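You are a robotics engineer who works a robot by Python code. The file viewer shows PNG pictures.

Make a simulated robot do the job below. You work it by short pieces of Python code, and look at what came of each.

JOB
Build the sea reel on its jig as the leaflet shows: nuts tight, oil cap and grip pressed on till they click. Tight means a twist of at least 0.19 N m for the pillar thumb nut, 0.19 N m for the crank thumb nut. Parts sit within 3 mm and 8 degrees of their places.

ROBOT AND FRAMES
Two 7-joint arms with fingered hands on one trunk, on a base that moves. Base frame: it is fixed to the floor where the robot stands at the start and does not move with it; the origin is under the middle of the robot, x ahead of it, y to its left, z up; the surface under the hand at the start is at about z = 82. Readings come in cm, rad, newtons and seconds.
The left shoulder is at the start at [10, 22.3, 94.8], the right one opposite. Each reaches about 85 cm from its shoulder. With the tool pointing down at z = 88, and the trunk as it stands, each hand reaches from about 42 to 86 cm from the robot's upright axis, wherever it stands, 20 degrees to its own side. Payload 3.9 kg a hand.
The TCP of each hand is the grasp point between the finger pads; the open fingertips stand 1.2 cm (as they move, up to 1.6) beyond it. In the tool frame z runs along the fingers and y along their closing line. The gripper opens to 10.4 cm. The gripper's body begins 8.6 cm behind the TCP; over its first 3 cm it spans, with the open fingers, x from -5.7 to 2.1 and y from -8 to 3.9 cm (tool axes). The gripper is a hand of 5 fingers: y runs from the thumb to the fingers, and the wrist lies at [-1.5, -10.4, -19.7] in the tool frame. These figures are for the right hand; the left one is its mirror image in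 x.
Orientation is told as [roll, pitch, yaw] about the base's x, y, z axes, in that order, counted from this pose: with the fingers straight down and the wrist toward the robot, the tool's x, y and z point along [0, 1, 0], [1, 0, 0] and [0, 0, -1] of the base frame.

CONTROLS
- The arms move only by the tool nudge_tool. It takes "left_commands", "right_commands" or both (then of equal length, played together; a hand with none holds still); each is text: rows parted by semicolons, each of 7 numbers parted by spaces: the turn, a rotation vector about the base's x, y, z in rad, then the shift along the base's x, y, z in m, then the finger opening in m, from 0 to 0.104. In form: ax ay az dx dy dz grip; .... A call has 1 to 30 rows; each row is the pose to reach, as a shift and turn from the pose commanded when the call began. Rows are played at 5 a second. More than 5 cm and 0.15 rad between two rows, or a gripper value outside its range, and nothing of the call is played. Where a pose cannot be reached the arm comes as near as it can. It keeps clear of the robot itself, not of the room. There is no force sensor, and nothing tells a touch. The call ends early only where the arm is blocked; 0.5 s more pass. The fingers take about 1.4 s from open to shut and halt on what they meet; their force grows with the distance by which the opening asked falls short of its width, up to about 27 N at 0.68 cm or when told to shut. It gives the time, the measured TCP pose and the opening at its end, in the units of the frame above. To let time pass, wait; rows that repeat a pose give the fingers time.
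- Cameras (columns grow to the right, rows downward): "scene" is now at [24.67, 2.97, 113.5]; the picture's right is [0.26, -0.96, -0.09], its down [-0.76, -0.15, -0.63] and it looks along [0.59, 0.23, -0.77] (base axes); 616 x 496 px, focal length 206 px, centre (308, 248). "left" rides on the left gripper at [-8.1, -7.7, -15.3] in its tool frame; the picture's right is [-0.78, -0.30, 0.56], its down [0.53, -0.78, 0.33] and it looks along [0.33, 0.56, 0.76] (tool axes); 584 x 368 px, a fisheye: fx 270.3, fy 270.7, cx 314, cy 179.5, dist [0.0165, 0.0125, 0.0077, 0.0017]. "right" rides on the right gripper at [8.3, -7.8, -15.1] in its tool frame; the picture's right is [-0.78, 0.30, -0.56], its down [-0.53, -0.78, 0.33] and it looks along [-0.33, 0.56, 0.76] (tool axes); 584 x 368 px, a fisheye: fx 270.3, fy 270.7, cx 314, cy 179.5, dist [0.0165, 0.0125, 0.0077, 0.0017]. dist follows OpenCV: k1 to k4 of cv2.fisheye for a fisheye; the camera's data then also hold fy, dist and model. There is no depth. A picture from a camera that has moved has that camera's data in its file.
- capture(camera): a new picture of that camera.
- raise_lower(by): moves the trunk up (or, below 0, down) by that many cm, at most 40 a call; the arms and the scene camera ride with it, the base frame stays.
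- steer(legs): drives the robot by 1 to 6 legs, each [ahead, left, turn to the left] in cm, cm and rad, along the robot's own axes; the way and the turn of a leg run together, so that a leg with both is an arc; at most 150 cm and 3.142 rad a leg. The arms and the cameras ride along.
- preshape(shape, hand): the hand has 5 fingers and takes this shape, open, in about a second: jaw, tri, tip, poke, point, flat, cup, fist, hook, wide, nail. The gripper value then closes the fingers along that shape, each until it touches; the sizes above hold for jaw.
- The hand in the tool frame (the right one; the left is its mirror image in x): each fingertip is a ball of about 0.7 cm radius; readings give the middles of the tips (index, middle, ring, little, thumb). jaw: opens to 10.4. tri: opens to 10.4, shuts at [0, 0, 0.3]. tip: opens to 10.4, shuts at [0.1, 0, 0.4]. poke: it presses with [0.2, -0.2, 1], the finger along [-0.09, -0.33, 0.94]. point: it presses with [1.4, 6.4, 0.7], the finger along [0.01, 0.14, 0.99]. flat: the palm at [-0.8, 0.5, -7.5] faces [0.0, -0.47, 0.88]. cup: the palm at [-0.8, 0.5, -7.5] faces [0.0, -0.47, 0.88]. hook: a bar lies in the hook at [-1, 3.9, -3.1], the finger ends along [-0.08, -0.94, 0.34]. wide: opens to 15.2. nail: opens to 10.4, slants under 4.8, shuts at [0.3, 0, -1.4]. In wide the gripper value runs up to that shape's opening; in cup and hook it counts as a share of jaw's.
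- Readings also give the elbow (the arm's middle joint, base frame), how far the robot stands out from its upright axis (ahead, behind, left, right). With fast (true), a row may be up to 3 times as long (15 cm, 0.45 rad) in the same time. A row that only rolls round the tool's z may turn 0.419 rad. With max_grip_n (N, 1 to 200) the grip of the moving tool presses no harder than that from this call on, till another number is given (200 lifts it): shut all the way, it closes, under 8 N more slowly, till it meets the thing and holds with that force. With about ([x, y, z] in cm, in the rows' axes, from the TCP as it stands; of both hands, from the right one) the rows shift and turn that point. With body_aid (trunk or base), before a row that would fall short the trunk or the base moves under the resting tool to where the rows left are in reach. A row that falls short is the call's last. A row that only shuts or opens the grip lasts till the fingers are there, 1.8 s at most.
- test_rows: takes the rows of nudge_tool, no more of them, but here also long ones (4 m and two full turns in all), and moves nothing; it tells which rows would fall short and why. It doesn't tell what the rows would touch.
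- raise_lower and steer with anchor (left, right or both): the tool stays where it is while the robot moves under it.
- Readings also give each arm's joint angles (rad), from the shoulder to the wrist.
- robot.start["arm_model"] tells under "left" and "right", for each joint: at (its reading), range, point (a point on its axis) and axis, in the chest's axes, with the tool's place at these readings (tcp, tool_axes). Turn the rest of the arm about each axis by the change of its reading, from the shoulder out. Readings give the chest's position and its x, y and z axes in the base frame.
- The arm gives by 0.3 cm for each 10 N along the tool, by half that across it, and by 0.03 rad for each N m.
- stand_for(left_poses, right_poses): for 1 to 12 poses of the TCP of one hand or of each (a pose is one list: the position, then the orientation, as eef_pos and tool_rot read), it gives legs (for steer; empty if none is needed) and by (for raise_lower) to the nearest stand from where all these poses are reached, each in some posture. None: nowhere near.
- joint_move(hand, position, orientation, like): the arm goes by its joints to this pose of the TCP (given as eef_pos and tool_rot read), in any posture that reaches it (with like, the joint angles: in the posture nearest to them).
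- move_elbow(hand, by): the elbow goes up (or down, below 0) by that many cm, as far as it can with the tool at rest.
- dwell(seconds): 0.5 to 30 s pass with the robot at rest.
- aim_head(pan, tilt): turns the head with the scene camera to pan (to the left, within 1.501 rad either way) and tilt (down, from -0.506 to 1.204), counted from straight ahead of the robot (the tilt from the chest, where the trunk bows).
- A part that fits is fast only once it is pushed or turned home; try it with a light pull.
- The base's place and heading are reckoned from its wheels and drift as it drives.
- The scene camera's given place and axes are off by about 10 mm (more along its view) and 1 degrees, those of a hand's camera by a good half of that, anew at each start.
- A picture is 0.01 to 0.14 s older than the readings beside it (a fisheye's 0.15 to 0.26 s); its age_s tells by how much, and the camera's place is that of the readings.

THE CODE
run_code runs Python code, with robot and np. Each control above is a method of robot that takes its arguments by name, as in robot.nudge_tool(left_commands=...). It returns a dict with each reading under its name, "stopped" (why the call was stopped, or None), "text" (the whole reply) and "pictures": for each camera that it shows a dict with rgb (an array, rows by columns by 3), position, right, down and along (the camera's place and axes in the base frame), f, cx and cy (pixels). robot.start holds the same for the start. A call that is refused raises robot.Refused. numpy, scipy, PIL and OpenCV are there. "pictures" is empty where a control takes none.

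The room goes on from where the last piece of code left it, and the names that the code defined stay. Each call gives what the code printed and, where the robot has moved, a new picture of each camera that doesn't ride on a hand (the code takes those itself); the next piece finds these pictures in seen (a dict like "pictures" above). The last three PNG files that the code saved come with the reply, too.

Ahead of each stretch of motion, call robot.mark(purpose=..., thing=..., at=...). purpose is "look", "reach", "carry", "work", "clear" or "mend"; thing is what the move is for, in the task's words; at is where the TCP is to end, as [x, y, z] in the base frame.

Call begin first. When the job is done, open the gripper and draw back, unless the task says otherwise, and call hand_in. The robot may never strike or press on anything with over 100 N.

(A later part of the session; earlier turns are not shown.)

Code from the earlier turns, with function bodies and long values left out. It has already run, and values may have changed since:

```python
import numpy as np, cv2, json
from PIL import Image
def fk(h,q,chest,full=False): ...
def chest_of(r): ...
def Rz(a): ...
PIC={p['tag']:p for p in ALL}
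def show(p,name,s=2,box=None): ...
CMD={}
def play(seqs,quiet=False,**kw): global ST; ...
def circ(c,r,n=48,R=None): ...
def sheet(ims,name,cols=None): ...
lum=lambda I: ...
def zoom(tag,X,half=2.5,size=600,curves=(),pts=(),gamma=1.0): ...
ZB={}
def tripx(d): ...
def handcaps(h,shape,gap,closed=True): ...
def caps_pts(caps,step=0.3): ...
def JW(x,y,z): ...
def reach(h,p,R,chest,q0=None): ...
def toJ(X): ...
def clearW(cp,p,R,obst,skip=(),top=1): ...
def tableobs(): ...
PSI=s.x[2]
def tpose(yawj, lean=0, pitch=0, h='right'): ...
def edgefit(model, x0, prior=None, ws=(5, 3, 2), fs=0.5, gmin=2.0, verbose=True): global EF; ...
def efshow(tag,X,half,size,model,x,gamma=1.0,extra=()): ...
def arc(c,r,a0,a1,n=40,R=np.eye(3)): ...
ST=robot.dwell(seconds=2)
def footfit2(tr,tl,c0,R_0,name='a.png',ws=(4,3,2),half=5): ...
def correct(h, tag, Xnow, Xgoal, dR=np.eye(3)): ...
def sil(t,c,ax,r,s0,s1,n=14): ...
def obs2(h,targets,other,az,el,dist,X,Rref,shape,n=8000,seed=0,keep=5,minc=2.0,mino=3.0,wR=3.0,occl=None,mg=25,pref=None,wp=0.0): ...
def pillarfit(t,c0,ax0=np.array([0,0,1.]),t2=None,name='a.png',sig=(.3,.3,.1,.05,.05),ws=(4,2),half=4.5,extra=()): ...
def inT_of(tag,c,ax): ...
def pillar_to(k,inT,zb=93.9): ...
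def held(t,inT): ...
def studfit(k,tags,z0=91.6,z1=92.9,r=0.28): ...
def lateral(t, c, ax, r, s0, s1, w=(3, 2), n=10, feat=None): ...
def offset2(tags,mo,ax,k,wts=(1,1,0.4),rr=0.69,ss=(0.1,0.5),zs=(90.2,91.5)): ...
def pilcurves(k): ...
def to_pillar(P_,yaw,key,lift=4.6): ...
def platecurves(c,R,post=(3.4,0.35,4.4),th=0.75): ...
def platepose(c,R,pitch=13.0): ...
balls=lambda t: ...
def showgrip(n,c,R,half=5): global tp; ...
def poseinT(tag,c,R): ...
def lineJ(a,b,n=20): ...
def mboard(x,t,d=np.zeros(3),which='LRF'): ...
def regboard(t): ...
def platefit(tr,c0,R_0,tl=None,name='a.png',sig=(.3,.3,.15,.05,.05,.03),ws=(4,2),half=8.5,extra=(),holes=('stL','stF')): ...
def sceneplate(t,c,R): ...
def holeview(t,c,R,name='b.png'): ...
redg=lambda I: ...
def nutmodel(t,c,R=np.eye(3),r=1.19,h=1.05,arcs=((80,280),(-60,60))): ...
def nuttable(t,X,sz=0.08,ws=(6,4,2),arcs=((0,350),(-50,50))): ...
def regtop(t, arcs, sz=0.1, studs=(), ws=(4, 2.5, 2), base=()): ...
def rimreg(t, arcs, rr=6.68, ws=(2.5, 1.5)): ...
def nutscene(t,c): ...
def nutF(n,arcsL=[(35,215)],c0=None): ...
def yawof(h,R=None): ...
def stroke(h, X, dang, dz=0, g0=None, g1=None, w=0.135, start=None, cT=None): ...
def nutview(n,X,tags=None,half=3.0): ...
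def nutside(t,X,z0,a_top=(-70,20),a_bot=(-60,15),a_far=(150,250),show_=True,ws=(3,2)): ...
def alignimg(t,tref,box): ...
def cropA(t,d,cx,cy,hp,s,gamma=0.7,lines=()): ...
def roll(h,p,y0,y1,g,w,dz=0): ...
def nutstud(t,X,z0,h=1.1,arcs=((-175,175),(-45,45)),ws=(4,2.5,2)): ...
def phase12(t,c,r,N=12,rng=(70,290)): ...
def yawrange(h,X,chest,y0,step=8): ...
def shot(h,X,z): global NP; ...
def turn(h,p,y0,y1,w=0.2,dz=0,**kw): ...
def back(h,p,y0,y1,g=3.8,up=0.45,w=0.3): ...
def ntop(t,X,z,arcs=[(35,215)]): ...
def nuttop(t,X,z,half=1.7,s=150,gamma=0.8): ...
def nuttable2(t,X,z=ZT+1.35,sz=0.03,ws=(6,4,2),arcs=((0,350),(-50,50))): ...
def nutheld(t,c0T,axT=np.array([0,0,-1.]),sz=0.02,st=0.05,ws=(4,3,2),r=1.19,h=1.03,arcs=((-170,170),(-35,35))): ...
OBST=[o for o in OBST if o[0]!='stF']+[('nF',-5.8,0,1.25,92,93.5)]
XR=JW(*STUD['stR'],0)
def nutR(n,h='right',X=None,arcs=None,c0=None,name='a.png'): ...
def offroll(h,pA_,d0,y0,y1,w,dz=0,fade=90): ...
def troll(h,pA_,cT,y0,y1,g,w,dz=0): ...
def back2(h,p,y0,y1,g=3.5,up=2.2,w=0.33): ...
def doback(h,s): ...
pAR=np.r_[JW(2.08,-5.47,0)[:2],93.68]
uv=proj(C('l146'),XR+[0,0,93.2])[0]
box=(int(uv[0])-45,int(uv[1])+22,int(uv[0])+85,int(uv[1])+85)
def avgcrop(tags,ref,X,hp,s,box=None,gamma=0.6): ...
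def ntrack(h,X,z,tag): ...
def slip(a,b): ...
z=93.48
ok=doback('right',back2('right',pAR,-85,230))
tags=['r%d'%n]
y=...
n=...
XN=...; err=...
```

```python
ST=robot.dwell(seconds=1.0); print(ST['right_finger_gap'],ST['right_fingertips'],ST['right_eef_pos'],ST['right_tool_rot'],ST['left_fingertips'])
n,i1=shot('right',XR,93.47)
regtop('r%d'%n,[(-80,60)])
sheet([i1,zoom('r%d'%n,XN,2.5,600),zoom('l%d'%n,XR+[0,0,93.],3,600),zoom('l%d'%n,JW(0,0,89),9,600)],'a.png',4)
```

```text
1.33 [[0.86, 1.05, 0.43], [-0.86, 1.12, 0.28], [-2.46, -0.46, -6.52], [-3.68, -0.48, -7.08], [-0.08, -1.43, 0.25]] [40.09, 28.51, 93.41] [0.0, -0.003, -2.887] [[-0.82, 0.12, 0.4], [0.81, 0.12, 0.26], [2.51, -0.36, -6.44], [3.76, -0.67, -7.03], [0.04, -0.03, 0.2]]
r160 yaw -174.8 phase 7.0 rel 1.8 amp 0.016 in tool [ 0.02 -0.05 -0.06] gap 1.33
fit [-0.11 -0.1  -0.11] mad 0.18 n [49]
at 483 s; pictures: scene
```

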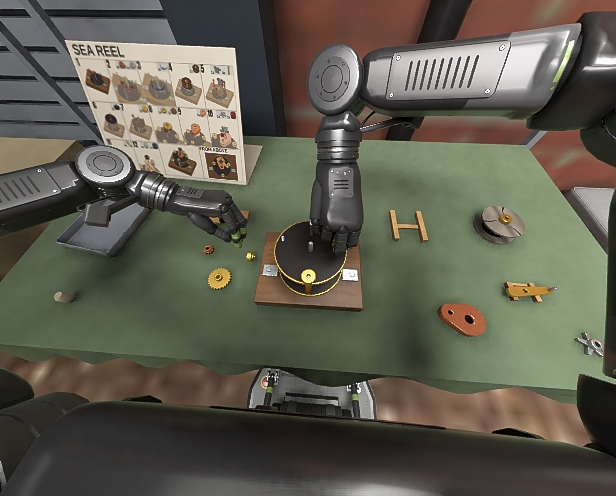

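View /workdir/runs/start0/a.png

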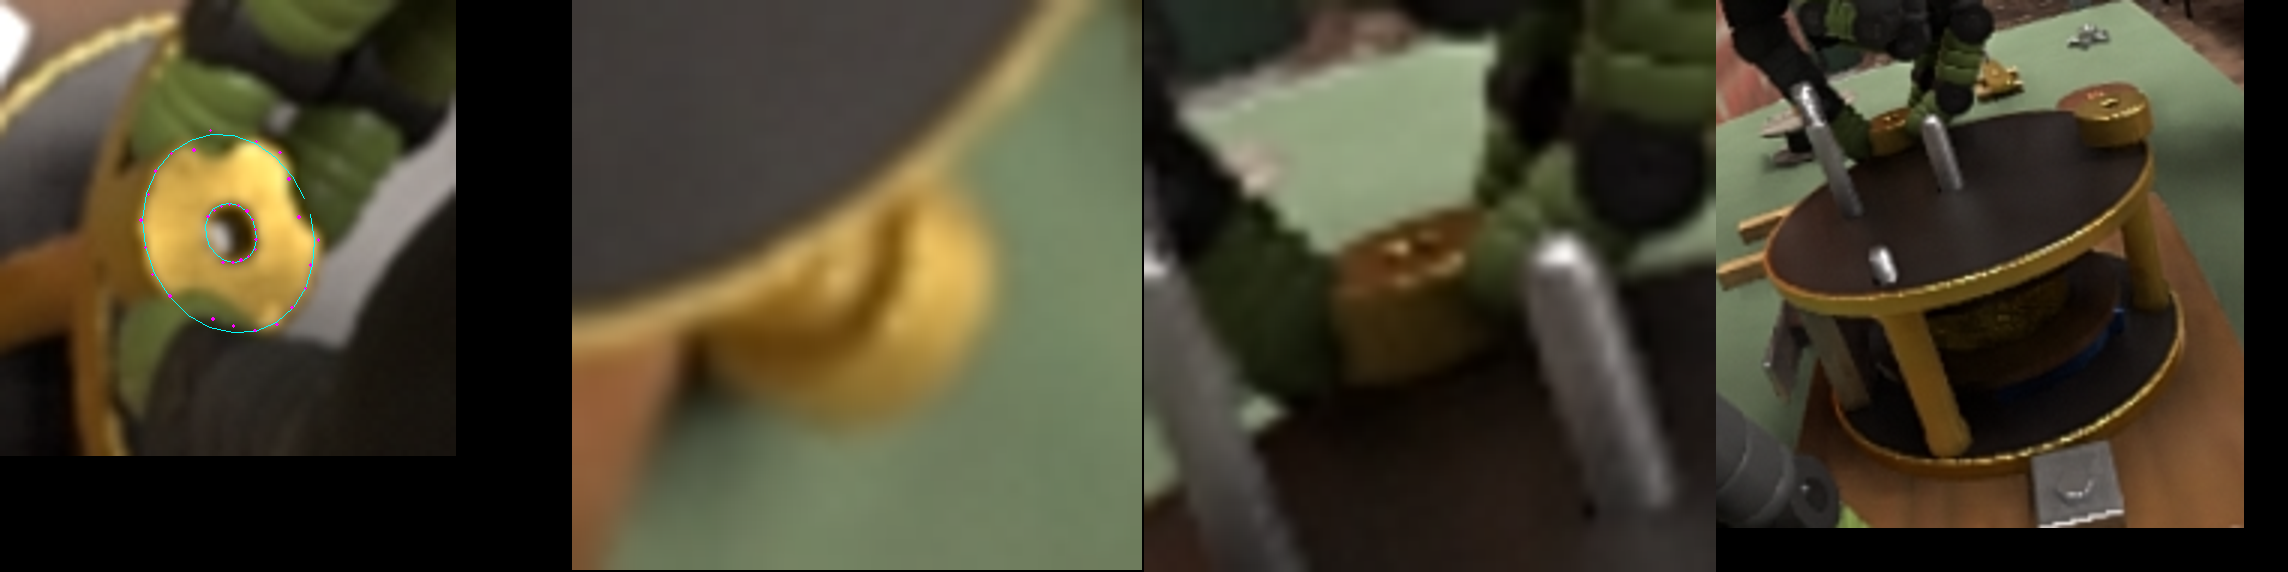

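```python
robot.mark(purpose='work',thing='pillar thumb nut',at=[float(x) for x in pAR])
play({'right':roll('right',pAR,185,165,0,0.1)},max_grip_n=200); n,i1=shot('right',XR,93.47); print(ST['right_fingertips'])
sheet([nuttop(t,XR,93.47,s=150) for t in ('r158','r160','r%d'%n)]+[i1],'b.png',4)
```

```text
right t=484.8 pos [40.48 29.08 93.51] err [0.27 0.64 0.01] rerr [ 0.84 -0.2  -0.31] gap 0.55
r161 yaw 164.7 phase 16.1 rel 1.5 amp 0.008 in tool [ 0.68  0.07 -0.01] gap 0.55
[[0.64, 1.55, 0.55], [-1.06, -0.5, -0.31], [-2.46, -0.46, -6.52], [-3.72, -0.61, -7.09], [-0.36, -0.73, 0.0]]
at 485 s; pictures: scene
```

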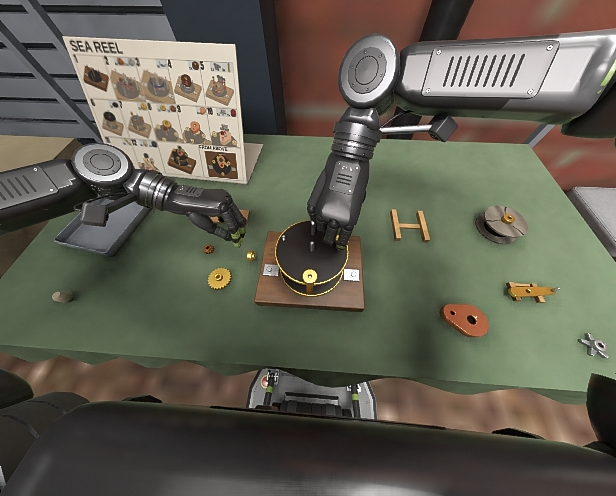

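View /workdir/runs/start0/b.png

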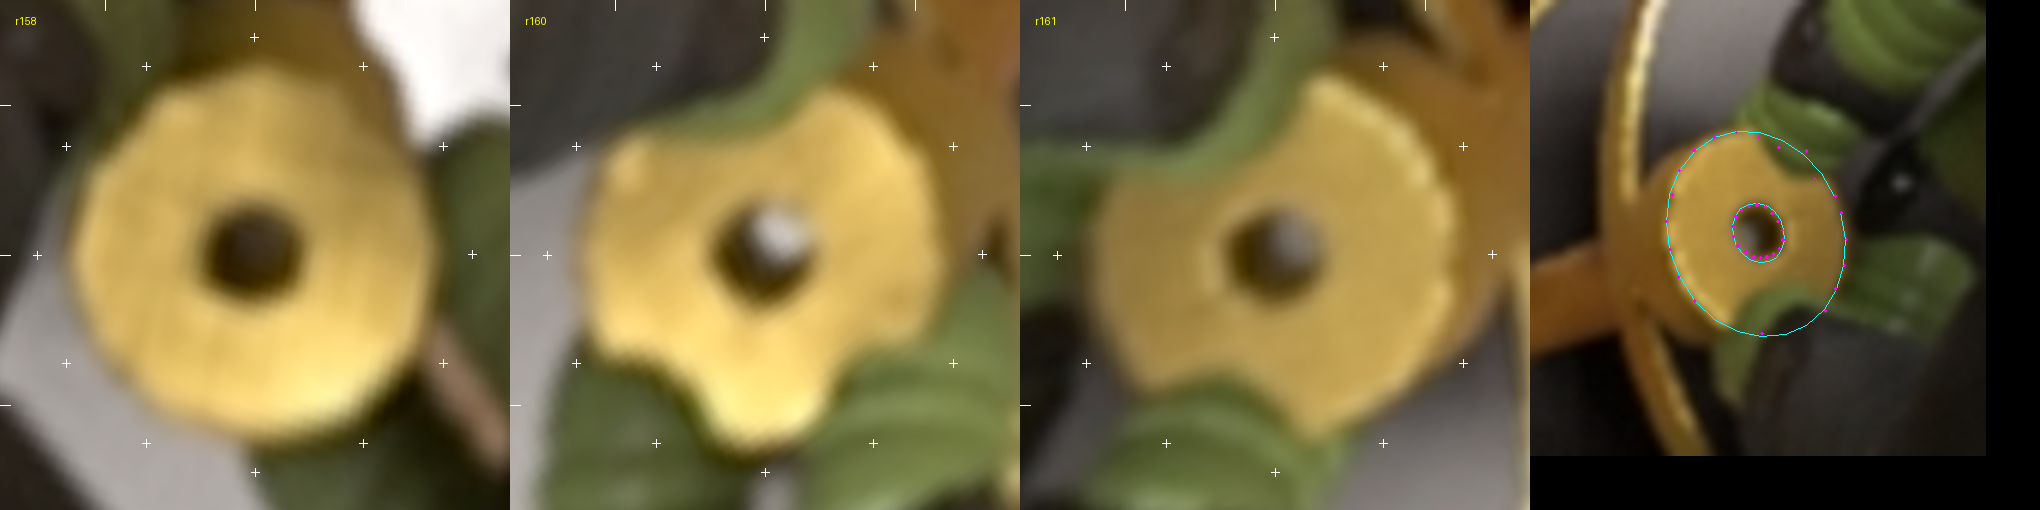

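```python
robot.mark(purpose='mend',thing='pillar thumb nut',at=[float(x) for x in pAR])
play({'right':[(CMD['right'][0],CMD['right'][1],3.6)]*2},max_grip_n=10); n,i1=shot('right',XR,93.47); print(ST['right_fingertips'])
regtop('r%d'%n,[(-110,30)]); c,i3=nutstud('r%d'%n,XR,93.5)
sheet([nuttop(t,XR,93.47,s=150) for t in ('r158','r%d'%n)]+[i1,zoom('l%d'%n,XR+[0,0,93.],3,500)],'b.png',4)
```

```text
right t=486.8 pos [40.16 28.46 93.44] err [-0.05  0.02 -0.06] rerr [0.18 0.04 0.09] gap 3.62
r162 yaw 165.1 phase 15.5 rel 0.4 amp 0.014 in tool [-0.09 -0.14 -0.08] gap 3.62
[[0.94, 2.6, 0.38], [-0.76, 2.63, 0.44], [-2.52, -0.66, -5.5], [-3.7, -0.84, -6.19], [-0.05, -2.64, 0.29]]
fit [-0.19 -0.16  0.03] mad 0.14 n [35]
r162 top 93.499 side -0.074 r 1.232 h 1.21  phase 15.6 amp 0.014 in tool [-0.09 -0.14 -0.08]
at 487 s; pictures: scene
```

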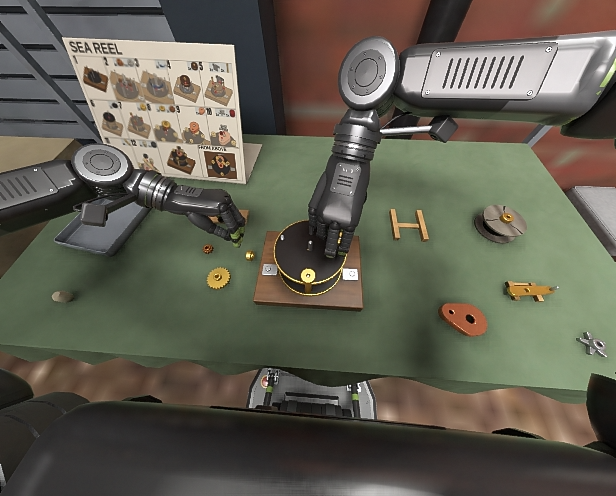

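View /workdir/runs/start0/b.png

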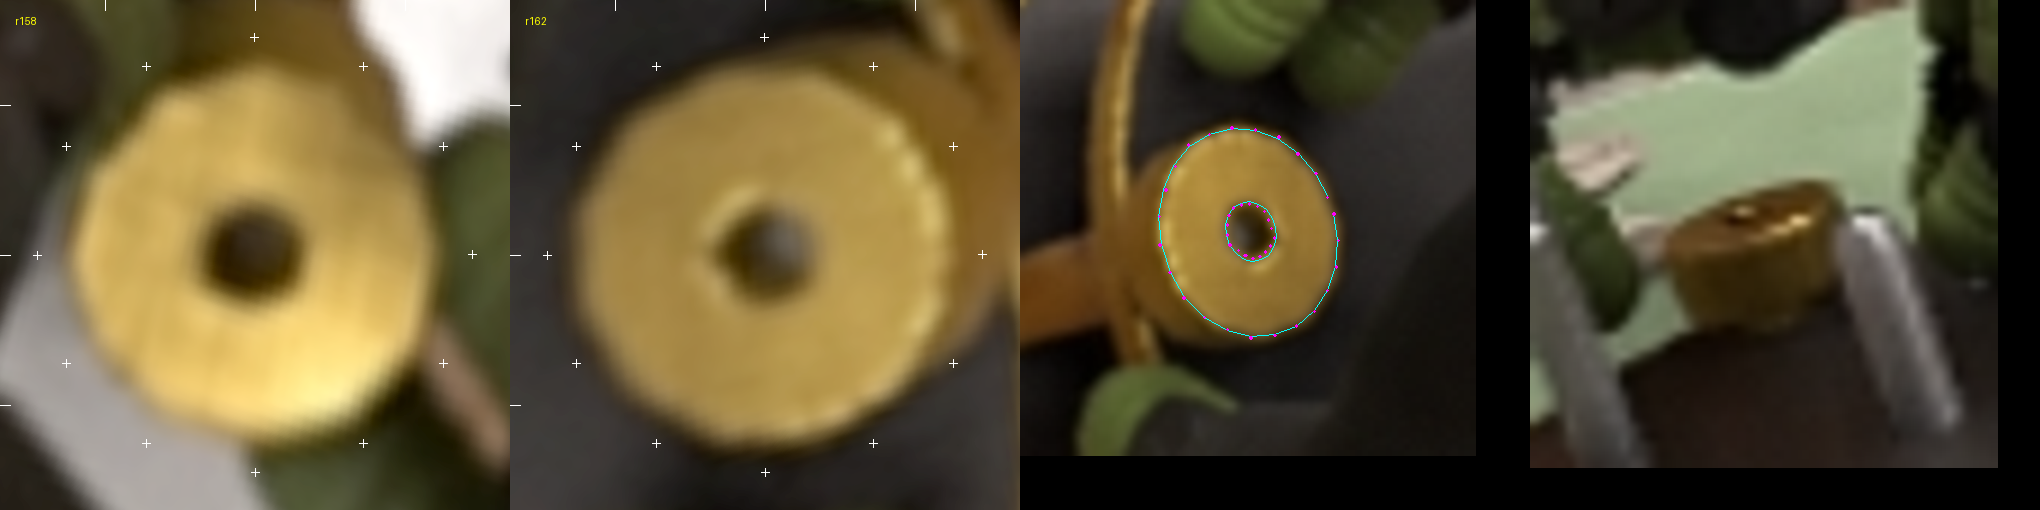

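```python
robot.mark(purpose='work',thing='pillar thumb nut',at=[float(x) for x in pAR])
pAR=pAR+CMD['right'][1]@np.array([-0.05,0,0.02])
def rad3(h):
    P=np.array(ST[h+'_fingertips'])[[0,1,4],:2]; A=2*(P[1:]-P[0]); b=(P[1:]**2).sum(1)-(P[0]**2).sum(); c=np.linalg.solve(A,b); return np.round(c,2),round(float(np.linalg.norm(P[0]-c)),2)
play({'right':[(pAR,CMD['right'][1],0)]*2},max_grip_n=10); n,i1=shot('right',XR,93.47); print(rad3('right'))
ST=robot.dwell(seconds=1.5); n2,i2=shot('right',XR,93.47); print(rad3('right'),ST['time_s'])
sheet([i1,i2],'a.png')
```

```text
right t=488.5 pos [40.19 28.49 93.41] err [-0.03  0.   -0.07] rerr [ 0.17 -0.02  0.09] gap 1.21
r163 yaw 165.1 phase 14.5 rel 29.4 amp 0.012 in tool [ 0.03 -0.05 -0.11] gap 1.21
(array([ 0.03, -0.05]), 1.41)
r164 yaw 165.1 phase 15.1 rel 0.0 amp 0.013 in tool [-0.   -0.02 -0.09] gap 1.11
(array([ 0.04, -0.05]), 1.4) 490.0
at 490 s; pictures: scene, a.png
```

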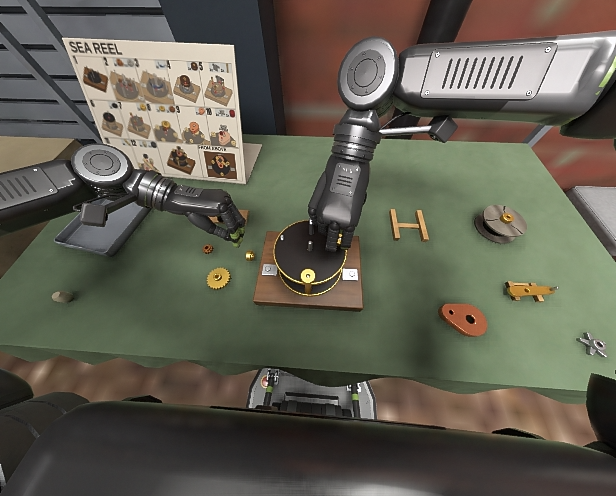

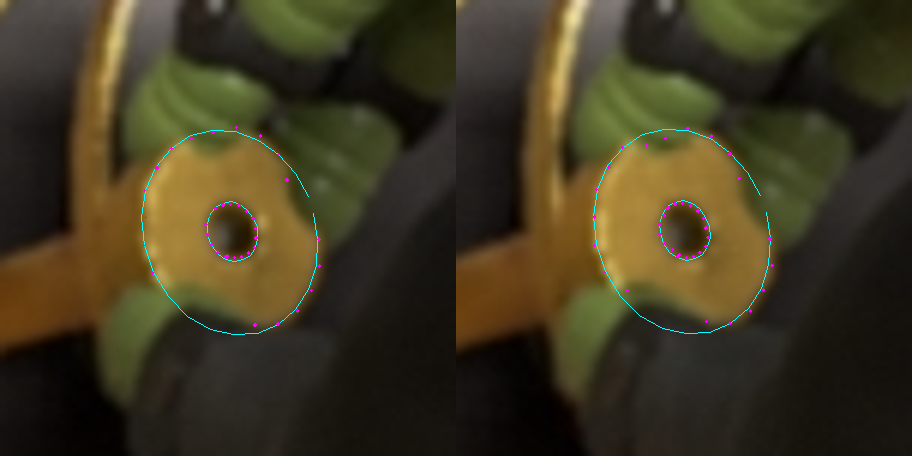

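```python
play({'right':[(pAR,CMD['right'][1],0)]*3},max_grip_n=4); print(rad3('right'),ST['right_fingertips'],ST['left_fingertips'])
print(ST['text'])
n,i1=shot('right',XR,93.47); i1.save('a.png')
```

```text
right t=491.1 pos [40.17 28.46 93.45] err [-0.05 -0.03 -0.03] rerr [ 0.17 -0.02  0.09] gap 1.1
(array([ 0.04, -0.09]), 1.44) [[0.86, 1.09, 0.42], [-0.84, 1.05, 0.21], [-2.51, -0.48, -6.32], [-3.63, -0.59, -6.9], [0.09, -1.52, 0.33]] [[-0.76, -0.13, 0.27], [0.96, -0.24, 0.13], [2.55, -0.36, -6.49], [3.68, -0.44, -7.11], [0.06, 0.56, -0.08]]
time_s: 491.1
left_eef_pos: [37.53, 49.36, 89.03]
left_tool_rot: [-0.349, -0.331, -1.111]
left_finger_gap: 0.0
left_shape: tri
left_fingertips: [[-0.76, -0.13, 0.27], [0.96, -0.24, 0.13], [2.55, -0.36, -6.49], [3.68, -0.44, -7.11], [0.06, 0.56, -0.08]]
left_joint angles: [1.997, 1.302, -2.009, 2.032, 2.58, -0.888, -0.974]
left_elbow: [11.35, 80.79, 108.28]
right_eef_pos: [40.17, 28.46, 93.45]
right_tool_rot: [-0.003, 0.0, 3.045]
right_finger_gap: 1.1
right_shape: tri
right_fingertips: [[0.86, 1.09, 0.42], [-0.84, 1.05, 0.21], [-2.51, -0.48, -6.32], [-3.63, -0.59, -6.9], [0.09, -1.52, 0.33]]
right_joint angles: [2.084, 0.367, -1.819, 1.689, 2.541, -1.485, -1.705]
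right_elbow: [44.3, -0.48, 116.96]
right joints allow a turn about the tool's z of: [1.745, -1.745]
trunk travel left (down, up): [-18.7, 20.4]
robot x, y, heading: [5.08, 25.83, 0.162]
stands out: [52.1, 42.0, 60.7, 38.8]
chest position: [6.11, 25.92, 106.88]
chest axes: [[0.9756, 0.1597, -0.1509], [-0.1617, 0.9868, -0.0011], [0.1487, 0.0255, 0.9886]]
head pan, tilt: [0.051, 0.901]
r165 yaw 165.1 phase 16.3 rel 1.2 amp 0.027 in tool [-0.02 -0.05 -0.07] gap 1.1
at 491 s; pictures: scene, a.png
```

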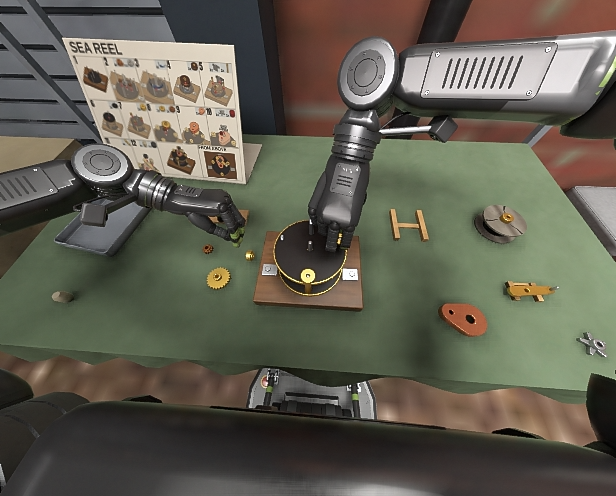

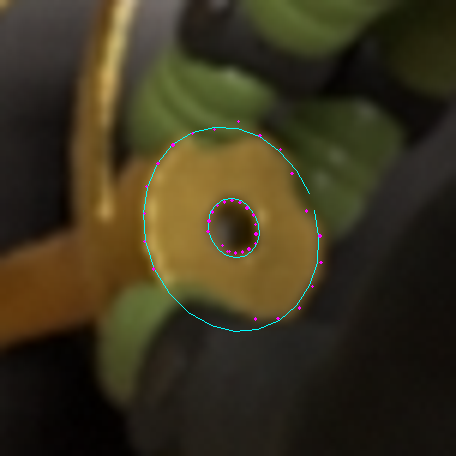

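```python
play({'right':[(pAR,CMD['right'][1],2.8)]+[(pAR,CMD['right'][1],0)]*3},max_grip_n=4); print(rad3('right'),ST['right_fingertips'])
n,i1=shot('right',XR,93.47)
ST=robot.dwell(seconds=1.5); n2,i2=shot('right',XR,93.47); print(rad3('right'),ST['time_s'])
sheet([i1,i2],'a.png')
```

```text
right t=493.5 pos [40.19 28.5  93.42] err [-0.03  0.01 -0.06] rerr [ 0.17 -0.02  0.09] gap 2.01
(array([0.08, 0.05]), 1.83) [[0.83, 1.72, 0.47], [-0.91, 1.59, 0.37], [-2.58, -0.59, -6.01], [-3.65, -0.7, -6.64], [0.01, -1.78, 0.23]]
r166 yaw 165.1 phase 19.1 rel 4.0 amp 0.014 in tool [ 0.01 -0.03 -0.1 ] gap 2.01
r167 yaw 165.1 phase 19.3 rel 4.2 amp 0.016 in tool [ 0.01 -0.04 -0.1 ] gap 2.06
(array([0.11, 0.04]), 1.82) 495.0
at 495 s; pictures: scene, a.png
```

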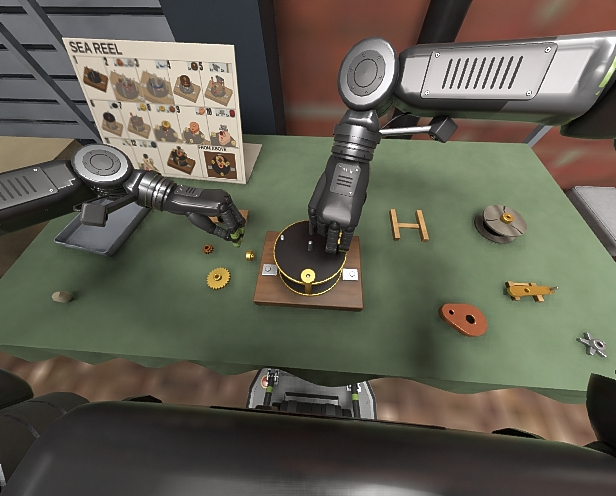

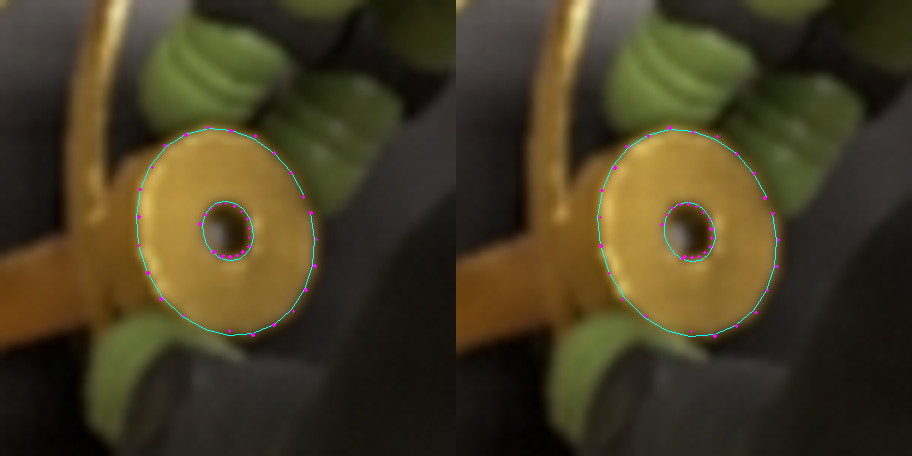

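```python
robot.mark(purpose='work',thing='pillar thumb nut',at=[float(x) for x in pAR])
play({'right':[(pAR,CMD['right'][1],0)]*2},max_grip_n=10); print(rad3('right'),ST['right_fingertips'])
n,i1=shot('right',XR,93.47)
play({'right':roll('right',pAR,165,145,0,0.1)}); print(rad3('right'),ST['right_fingertips'])
n2,i2=shot('right',XR,93.47)
sheet([nuttop('r%d'%k,XR,93.47,s=150) for k in (167,n,n2)]+[i2],'a.png')
```

```text
right t=495.9 pos [40.21 28.5  93.41] err [-0.01  0.01 -0.07] rerr [ 0.17 -0.02  0.09] gap 2.0
(array([0.15, 0.02]), 1.77) [[0.92, 1.61, 0.4], [-0.95, 1.4, 0.39], [-2.49, -0.51, -6.49], [-3.7, -0.52, -6.95], [-0.07, -1.74, 0.32]]
r168 yaw 165.1 phase 19.8 rel 4.7 amp 0.013 in tool [ 0.02 -0.01 -0.11] gap 2.0
right t=497.4 pos [40.22 28.57 93.41] err [ 0.    0.08 -0.07] rerr [ 0.18 -0.02  0.38] gap 1.92
(array([0.05, 0.  ]), 1.72) [[0.81, 1.54, 0.44], [-0.95, 1.4, 0.39], [-2.49, -0.51, -6.49], [-3.7, -0.52, -6.95], [-0.23, -1.69, 0.39]]
r169 yaw 145.4 phase 20.7 rel 25.3 amp 0.012 in tool [ 0.05 -0.04 -0.09] gap 1.92
at 497 s; pictures: scene
```

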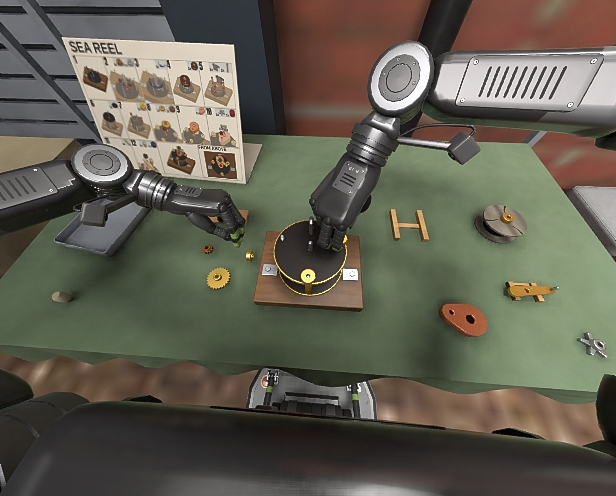

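View /workdir/runs/start0/a.png

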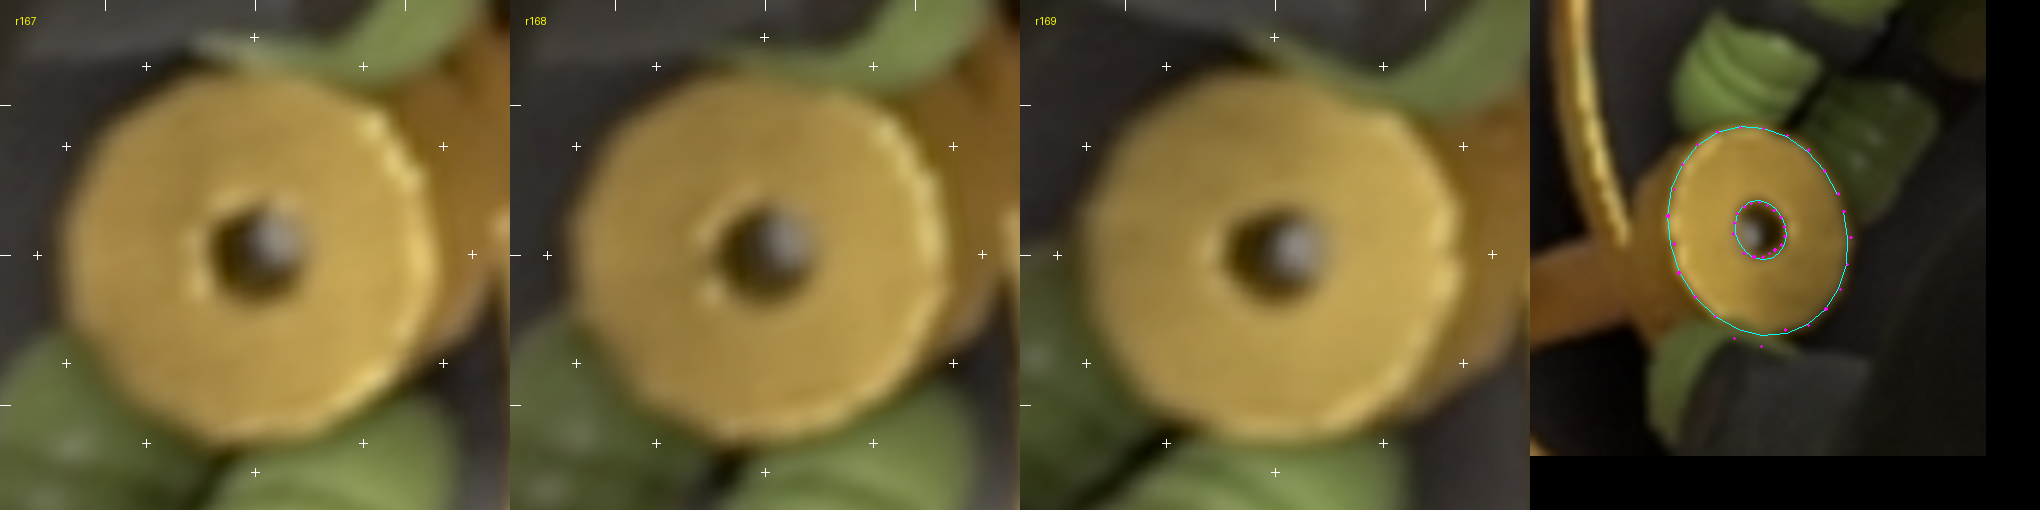

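```python
robot.mark(purpose='work',thing='pillar thumb nut',at=[float(x) for x in pAR])
play({'right':[(pAR,CMD['right'][1],0)]},max_grip_n=22); print(rad3('right'),ST['right_fingertips'])
if rad3('right')[1]>1.52:
    play({'right':roll('right',pAR,145,120,0,0.09)}); print(rad3('right'),ST['right_fingertips'])
n2,i2=shot('right',XR,93.47)
sheet([nuttop('r%d'%k,XR,93.47,s=150) for k in (169,n2)]+[i2],'a.png')
```

```text
right t=498.1 pos [40.31 28.72 93.41] err [ 0.09  0.23 -0.07] rerr [0.28 0.06 0.38] gap 1.67
(array([0.17, 0.07]), 1.68) [[0.9, 1.58, 0.27], [-0.95, 1.32, 0.31], [-2.49, -0.51, -6.49], [-3.7, -0.52, -6.95], [-0.19, -1.57, 0.17]]
right t=499.8 pos [40.28 28.51 93.34] err [ 0.06  0.02 -0.14] rerr [-0.32  0.03  0.34] gap 1.52
(array([0.14, 0.04]), 1.66) [[0.97, 1.48, 0.31], [-0.89, 1.35, 0.29], [-2.49, -0.51, -6.49], [-3.7, -0.52, -6.95], [-0.31, -1.56, 0.23]]
r170 yaw 120.4 phase 10.2 rel 9.8 amp 0.011 in tool [ 0.09 -0.04 -0.16] gap 1.52
at 500 s; pictures: scene, a.png
```

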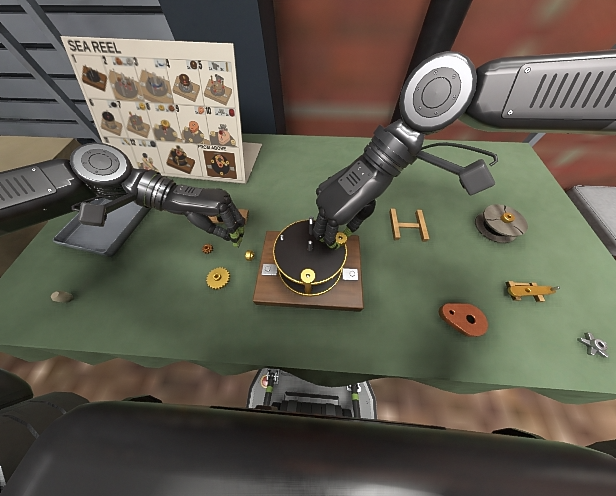

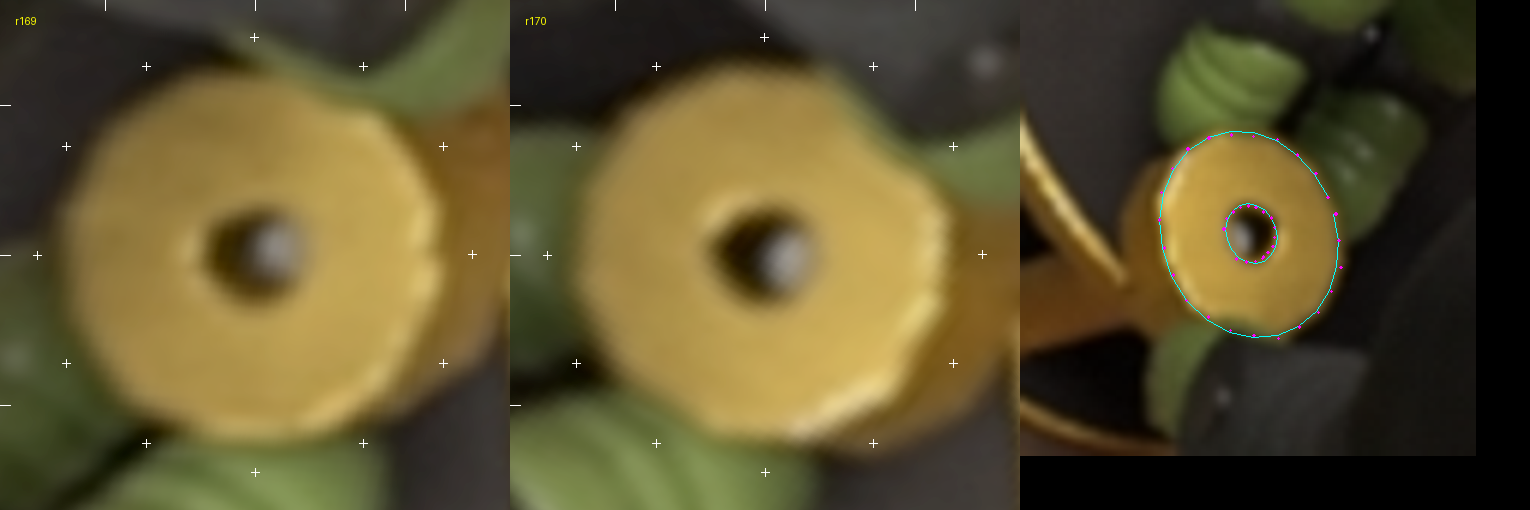

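View /workdir/runs/start0/a.png

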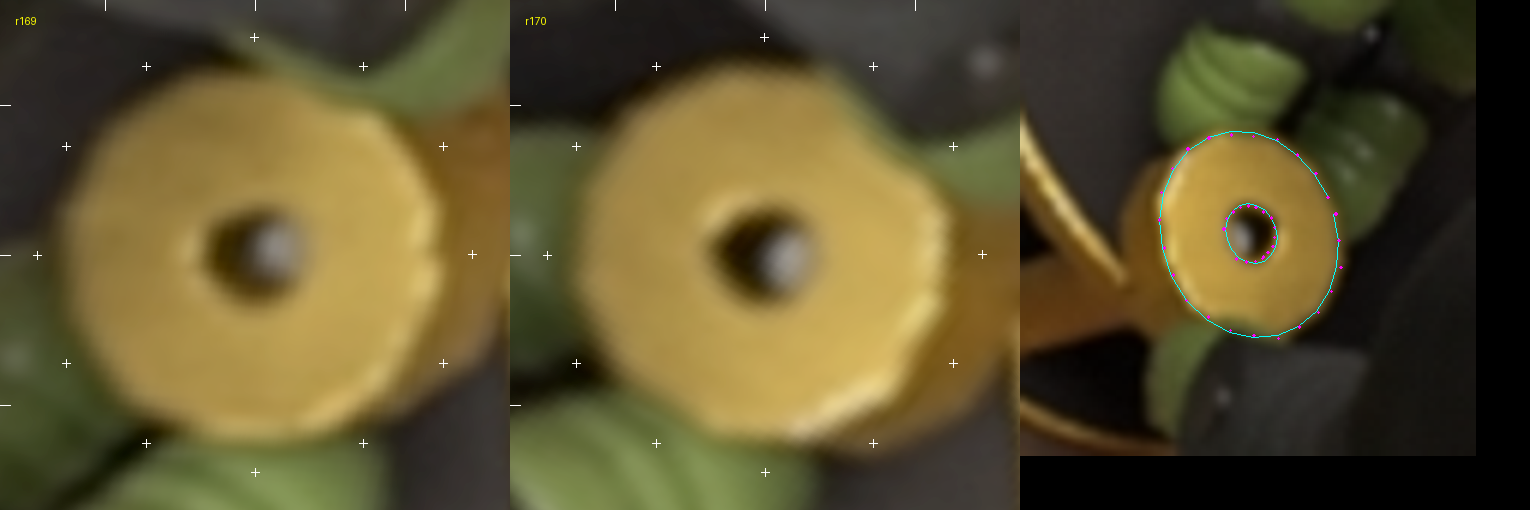

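```python
robot.mark(purpose='work',thing='pillar thumb nut',at=[float(x) for x in pAR])
play({'right':roll('right',pAR,120,106,0,0.08)},max_grip_n=200); print(rad3('right'),ST['right_fingertips'])
n2,i2=shot('right',XR,93.47)
sheet([nuttop('r%d'%k,XR,93.47,s=150) for k in (170,n2)]+[i2],'b.png')
```

```text
right t=501.3 pos [39.82 28.86 93.43] err [-0.4   0.37 -0.05] rerr [0.13 0.25 0.08] gap 0.67
(array([ 0.22, -2.17]), 3.24) [[0.9, 1.0, 0.28], [-1.29, 0.7, 0.18], [-2.49, -0.51, -6.49], [-3.7, -0.52, -6.95], [1.52, 0.8, -0.45]]
r171 yaw 106.1 phase 14.8 rel 28.7 amp 0.008 in tool [-0.19 -0.6  -0.07] gap 0.67
at 501 s; pictures: scene, b.png
```

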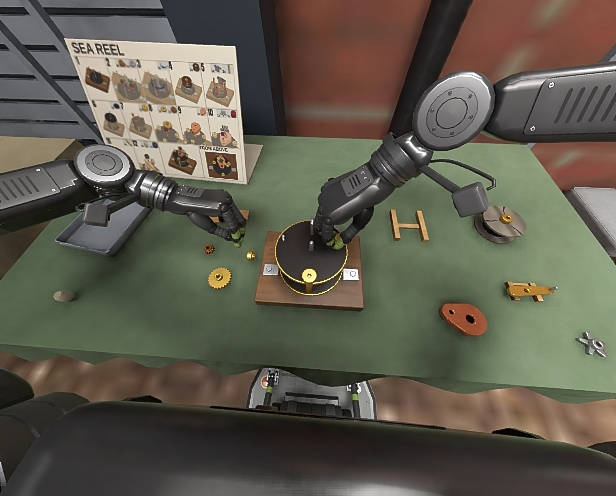

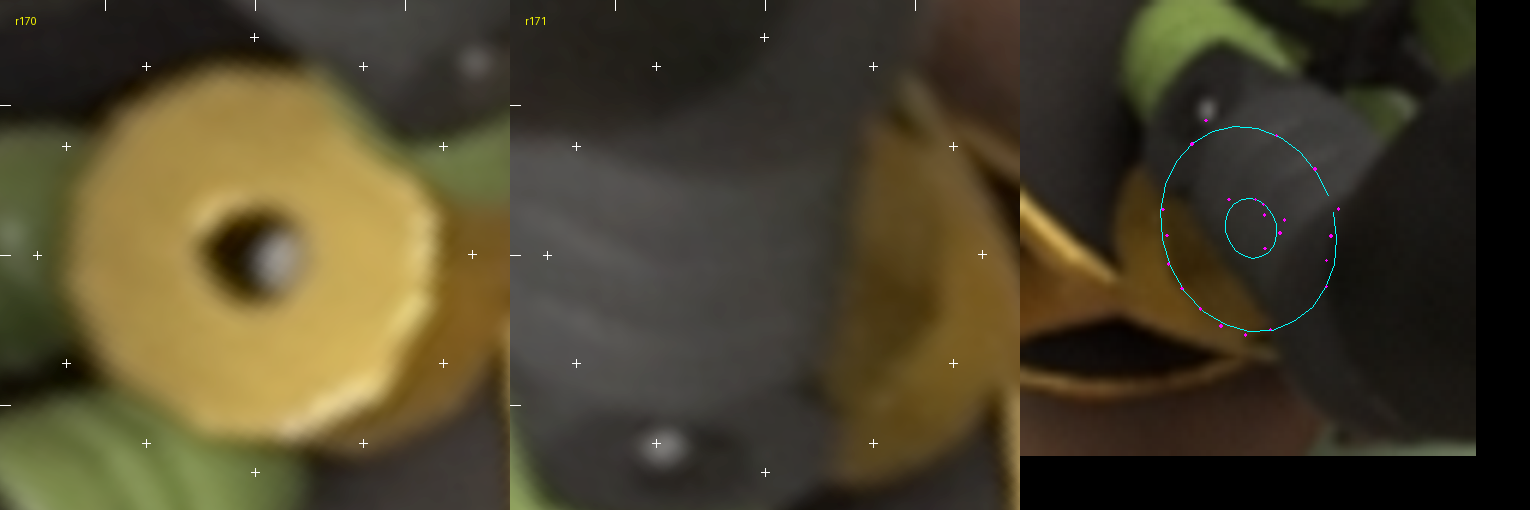

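```python
R_=CMD['right'][1]
robot.mark(purpose='clear',thing='pillar thumb nut',at=[float(x) for x in pAR+[0,0,3.5]])
play({'right':[(pAR,R_,3.2),(pAR+[0,0,0.8],R_,3.2),(pAR+[0,0,2.2],R_,3.2),(pAR+[0,0,3.5],R_,3.3)]},max_grip_n=8); print(ST['right_fingertips'])
n2,i2=shot('right',XR,93.47)
sheet([nuttop('r%d'%k,XR,93.47,s=150) for k in (170,n2)]+[i2,zoom('l%d'%n2,XR+[0,0,93.],3,500)],'b.png')
```

```text
right t=503.7 pos [40.12 28.42 96.91] err [-0.1  -0.07 -0.07] rerr [-0.08 -0.1  -0.09] gap 3.21
[[0.83, 2.28, 0.32], [-0.88, 2.27, 0.36], [-2.53, -0.68, -5.49], [-3.68, -0.78, -6.21], [-0.02, -2.41, 0.28]]
r172 yaw 105.9 phase 11.5 rel 25.6 amp 0.010 in tool [ 0.06 -0.08  3.36] gap 3.21
at 504 s; pictures: scene
```

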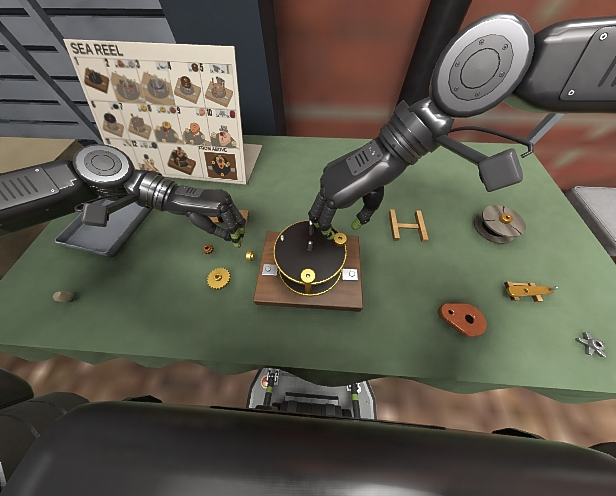

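View /workdir/runs/start0/b.png

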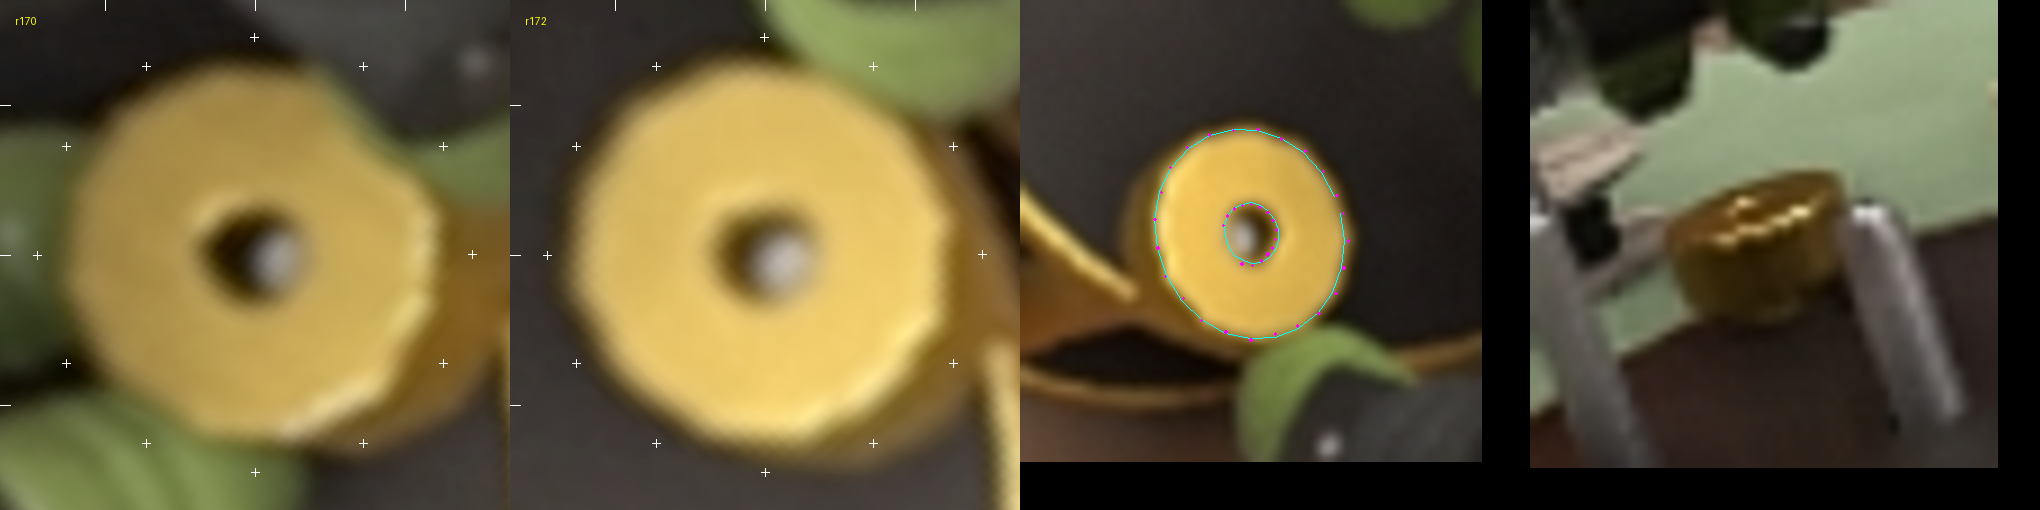

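```python
OBST=[o for o in OBST if o[0]!='stR']+[('nR',1.98,-5.45,1.25,92,93.5)]
regboard('l172')
def Raxis(a):  # frame with z = horizontal axis at base angle a, x = up
    z_=np.array([np.cos(a),np.sin(a),0]); x_=np.array([0,0,1.]); return np.c_[x_,np.cross(z_,x_),z_]
def mN(x,t='l172'):
    R=Raxis(x[3]); c=x[:3]
    return [(t,circ(c,0.36,14,R),lum,1),(t,arc(c,1.19,-175,175,40,R),None,0),(t,arc(c-1.05*R[:,2],1.19,-70,70,18,R),None,0)]
x=edgefit(mN,[37.15,48.4,83.22,np.pi/2+PSI-0.1],prior=lambda x:[(x[2]-83.22)/0.03],ws=(5,3,2),gmin=1)
RN=Raxis(x[3]); cN=x[:3]-0.52*RN[:,2]; print('head centre',cN,toJ(cN),'axis (jig deg)',np.degrees(x[3]-PSI))
rimreg('s172',[(40,165),(195,250)])
cv=[(circ(x[:3],1.19,36,RN),'cyan'),(circ(x[:3]-1.05*RN[:,2],1.19,36,RN),'cyan'),(circ(x[:3]-1.38*RN[:,2],0.65,36,RN),'red')]
sheet([efshow('l172',cN,2.2,700,mN,x),zoom('s172',cN,2.2,700,curves=cv)],'a.png')
ch=chest_of(ST); aj=np.degrees(x[3]-PSI)-90
print(tpose(0,40,h='left'))
cp=caps_pts(handcaps('left','tip',3.4),0.4)
for yaw,lean in ((0,-35),(0,-40),(0,-45),(0,40),(-180,45),(-180,40),(-180,-45)):
    R=tpose(yaw+aj,lean,h='left'); p=cN-R@np.array([0,0,0.35]); q,e=reach('left',p,R,ch)
    print('pick',yaw,lean,'z',np.round(Rz(-PSI)@R[:,2],2),'ik',round(e,2),q,np.round(toJ(fk('left',q,ch,True)[2][3])[0]),clearW(cp,p,R,[o for o in OBST if o[0]!='board']+tableobs()+[('bd',k,10,1,80,84.75) for k in np.arange(-7.5,8,1.)],top=2))
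```

```text
l172 adj [-0.04 -0.02 -0.04]
fit [37.28 48.43 83.22  1.68] mad 0.38 n [15, 38, 18]
head centre [37.34 47.91 83.22] [[ 2.42 14.21 83.22]] axis (jig deg) 87.026389477494
fit [-0.02 -0.    6.49] mad 0.15 n [41, 18]
[[-0.12  0.99  0.1 ]
 [ 0.76  0.16 -0.63]
 [-0.64  0.   -0.77]]
pick 0 -35 z [ 0.03  0.57 -0.82] ik 0.01 [ 2.05  0.32 -2.12  2.44  1.07 -1.83  1.85] [  2.  28. 116.] [(-2.11, 'top', 'cam'), (-1.66, 'nF', 'cam')]
pick 0 -40 z [ 0.03  0.64 -0.77] ik 0.0 [ 2.02  0.26 -2.12  2.4   1.11 -1.9   1.84] [  3.  26. 115.] [(-1.84, 'top', 'cam'), (-1.12, 'nF', 'cam')]
pick 0 -45 z [ 0.04  0.71 -0.71] ik 0.0 [ 2.    0.19 -2.14  2.36  1.14 -1.95  1.83] [  3.  24. 115.] [(-2.33, 'top', 'palm'), (-0.67, 'pilL', 'palm')]
pick 0 40 z [-0.03 -0.64 -0.77] ik 0.0 [ 2.02  1.5  -2.29  2.48  0.76 -0.45  1.55] [-24.  52. 106.] [(0.38, 'table', 'ttip'), (1.54, 'gear', 'tprox')]
pick -180 45 z [ 0.04  0.71 -0.71] ik 0.0 [ 1.87  0.19 -2.09  1.6   2.19 -1.94 -1.61] [  4.  24. 110.] [(-3.45, 'top', 'palm'), (-2.18, 'pilL', 'palm')]
pick -180 40 z [ 0.03  0.64 -0.77] ik 0.0 [ 1.88  0.23 -2.06  1.64  2.18 -1.9  -1.65] [  4.  26. 111.] [(-3.09, 'top', 'palm'), (-1.73, 'pilL', 'palm')]
pick -180 -45 z [-0.04 -0.71 -0.71] ik 0.0 [ 1.67  1.   -1.76  1.77  2.46 -1.52 -2.83] [ -9.  46. 105.] [(0.38, 'table', 'ttip'), (1.44, 'rack3', 'cam')]
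at 504 s; pictures: a.png
```

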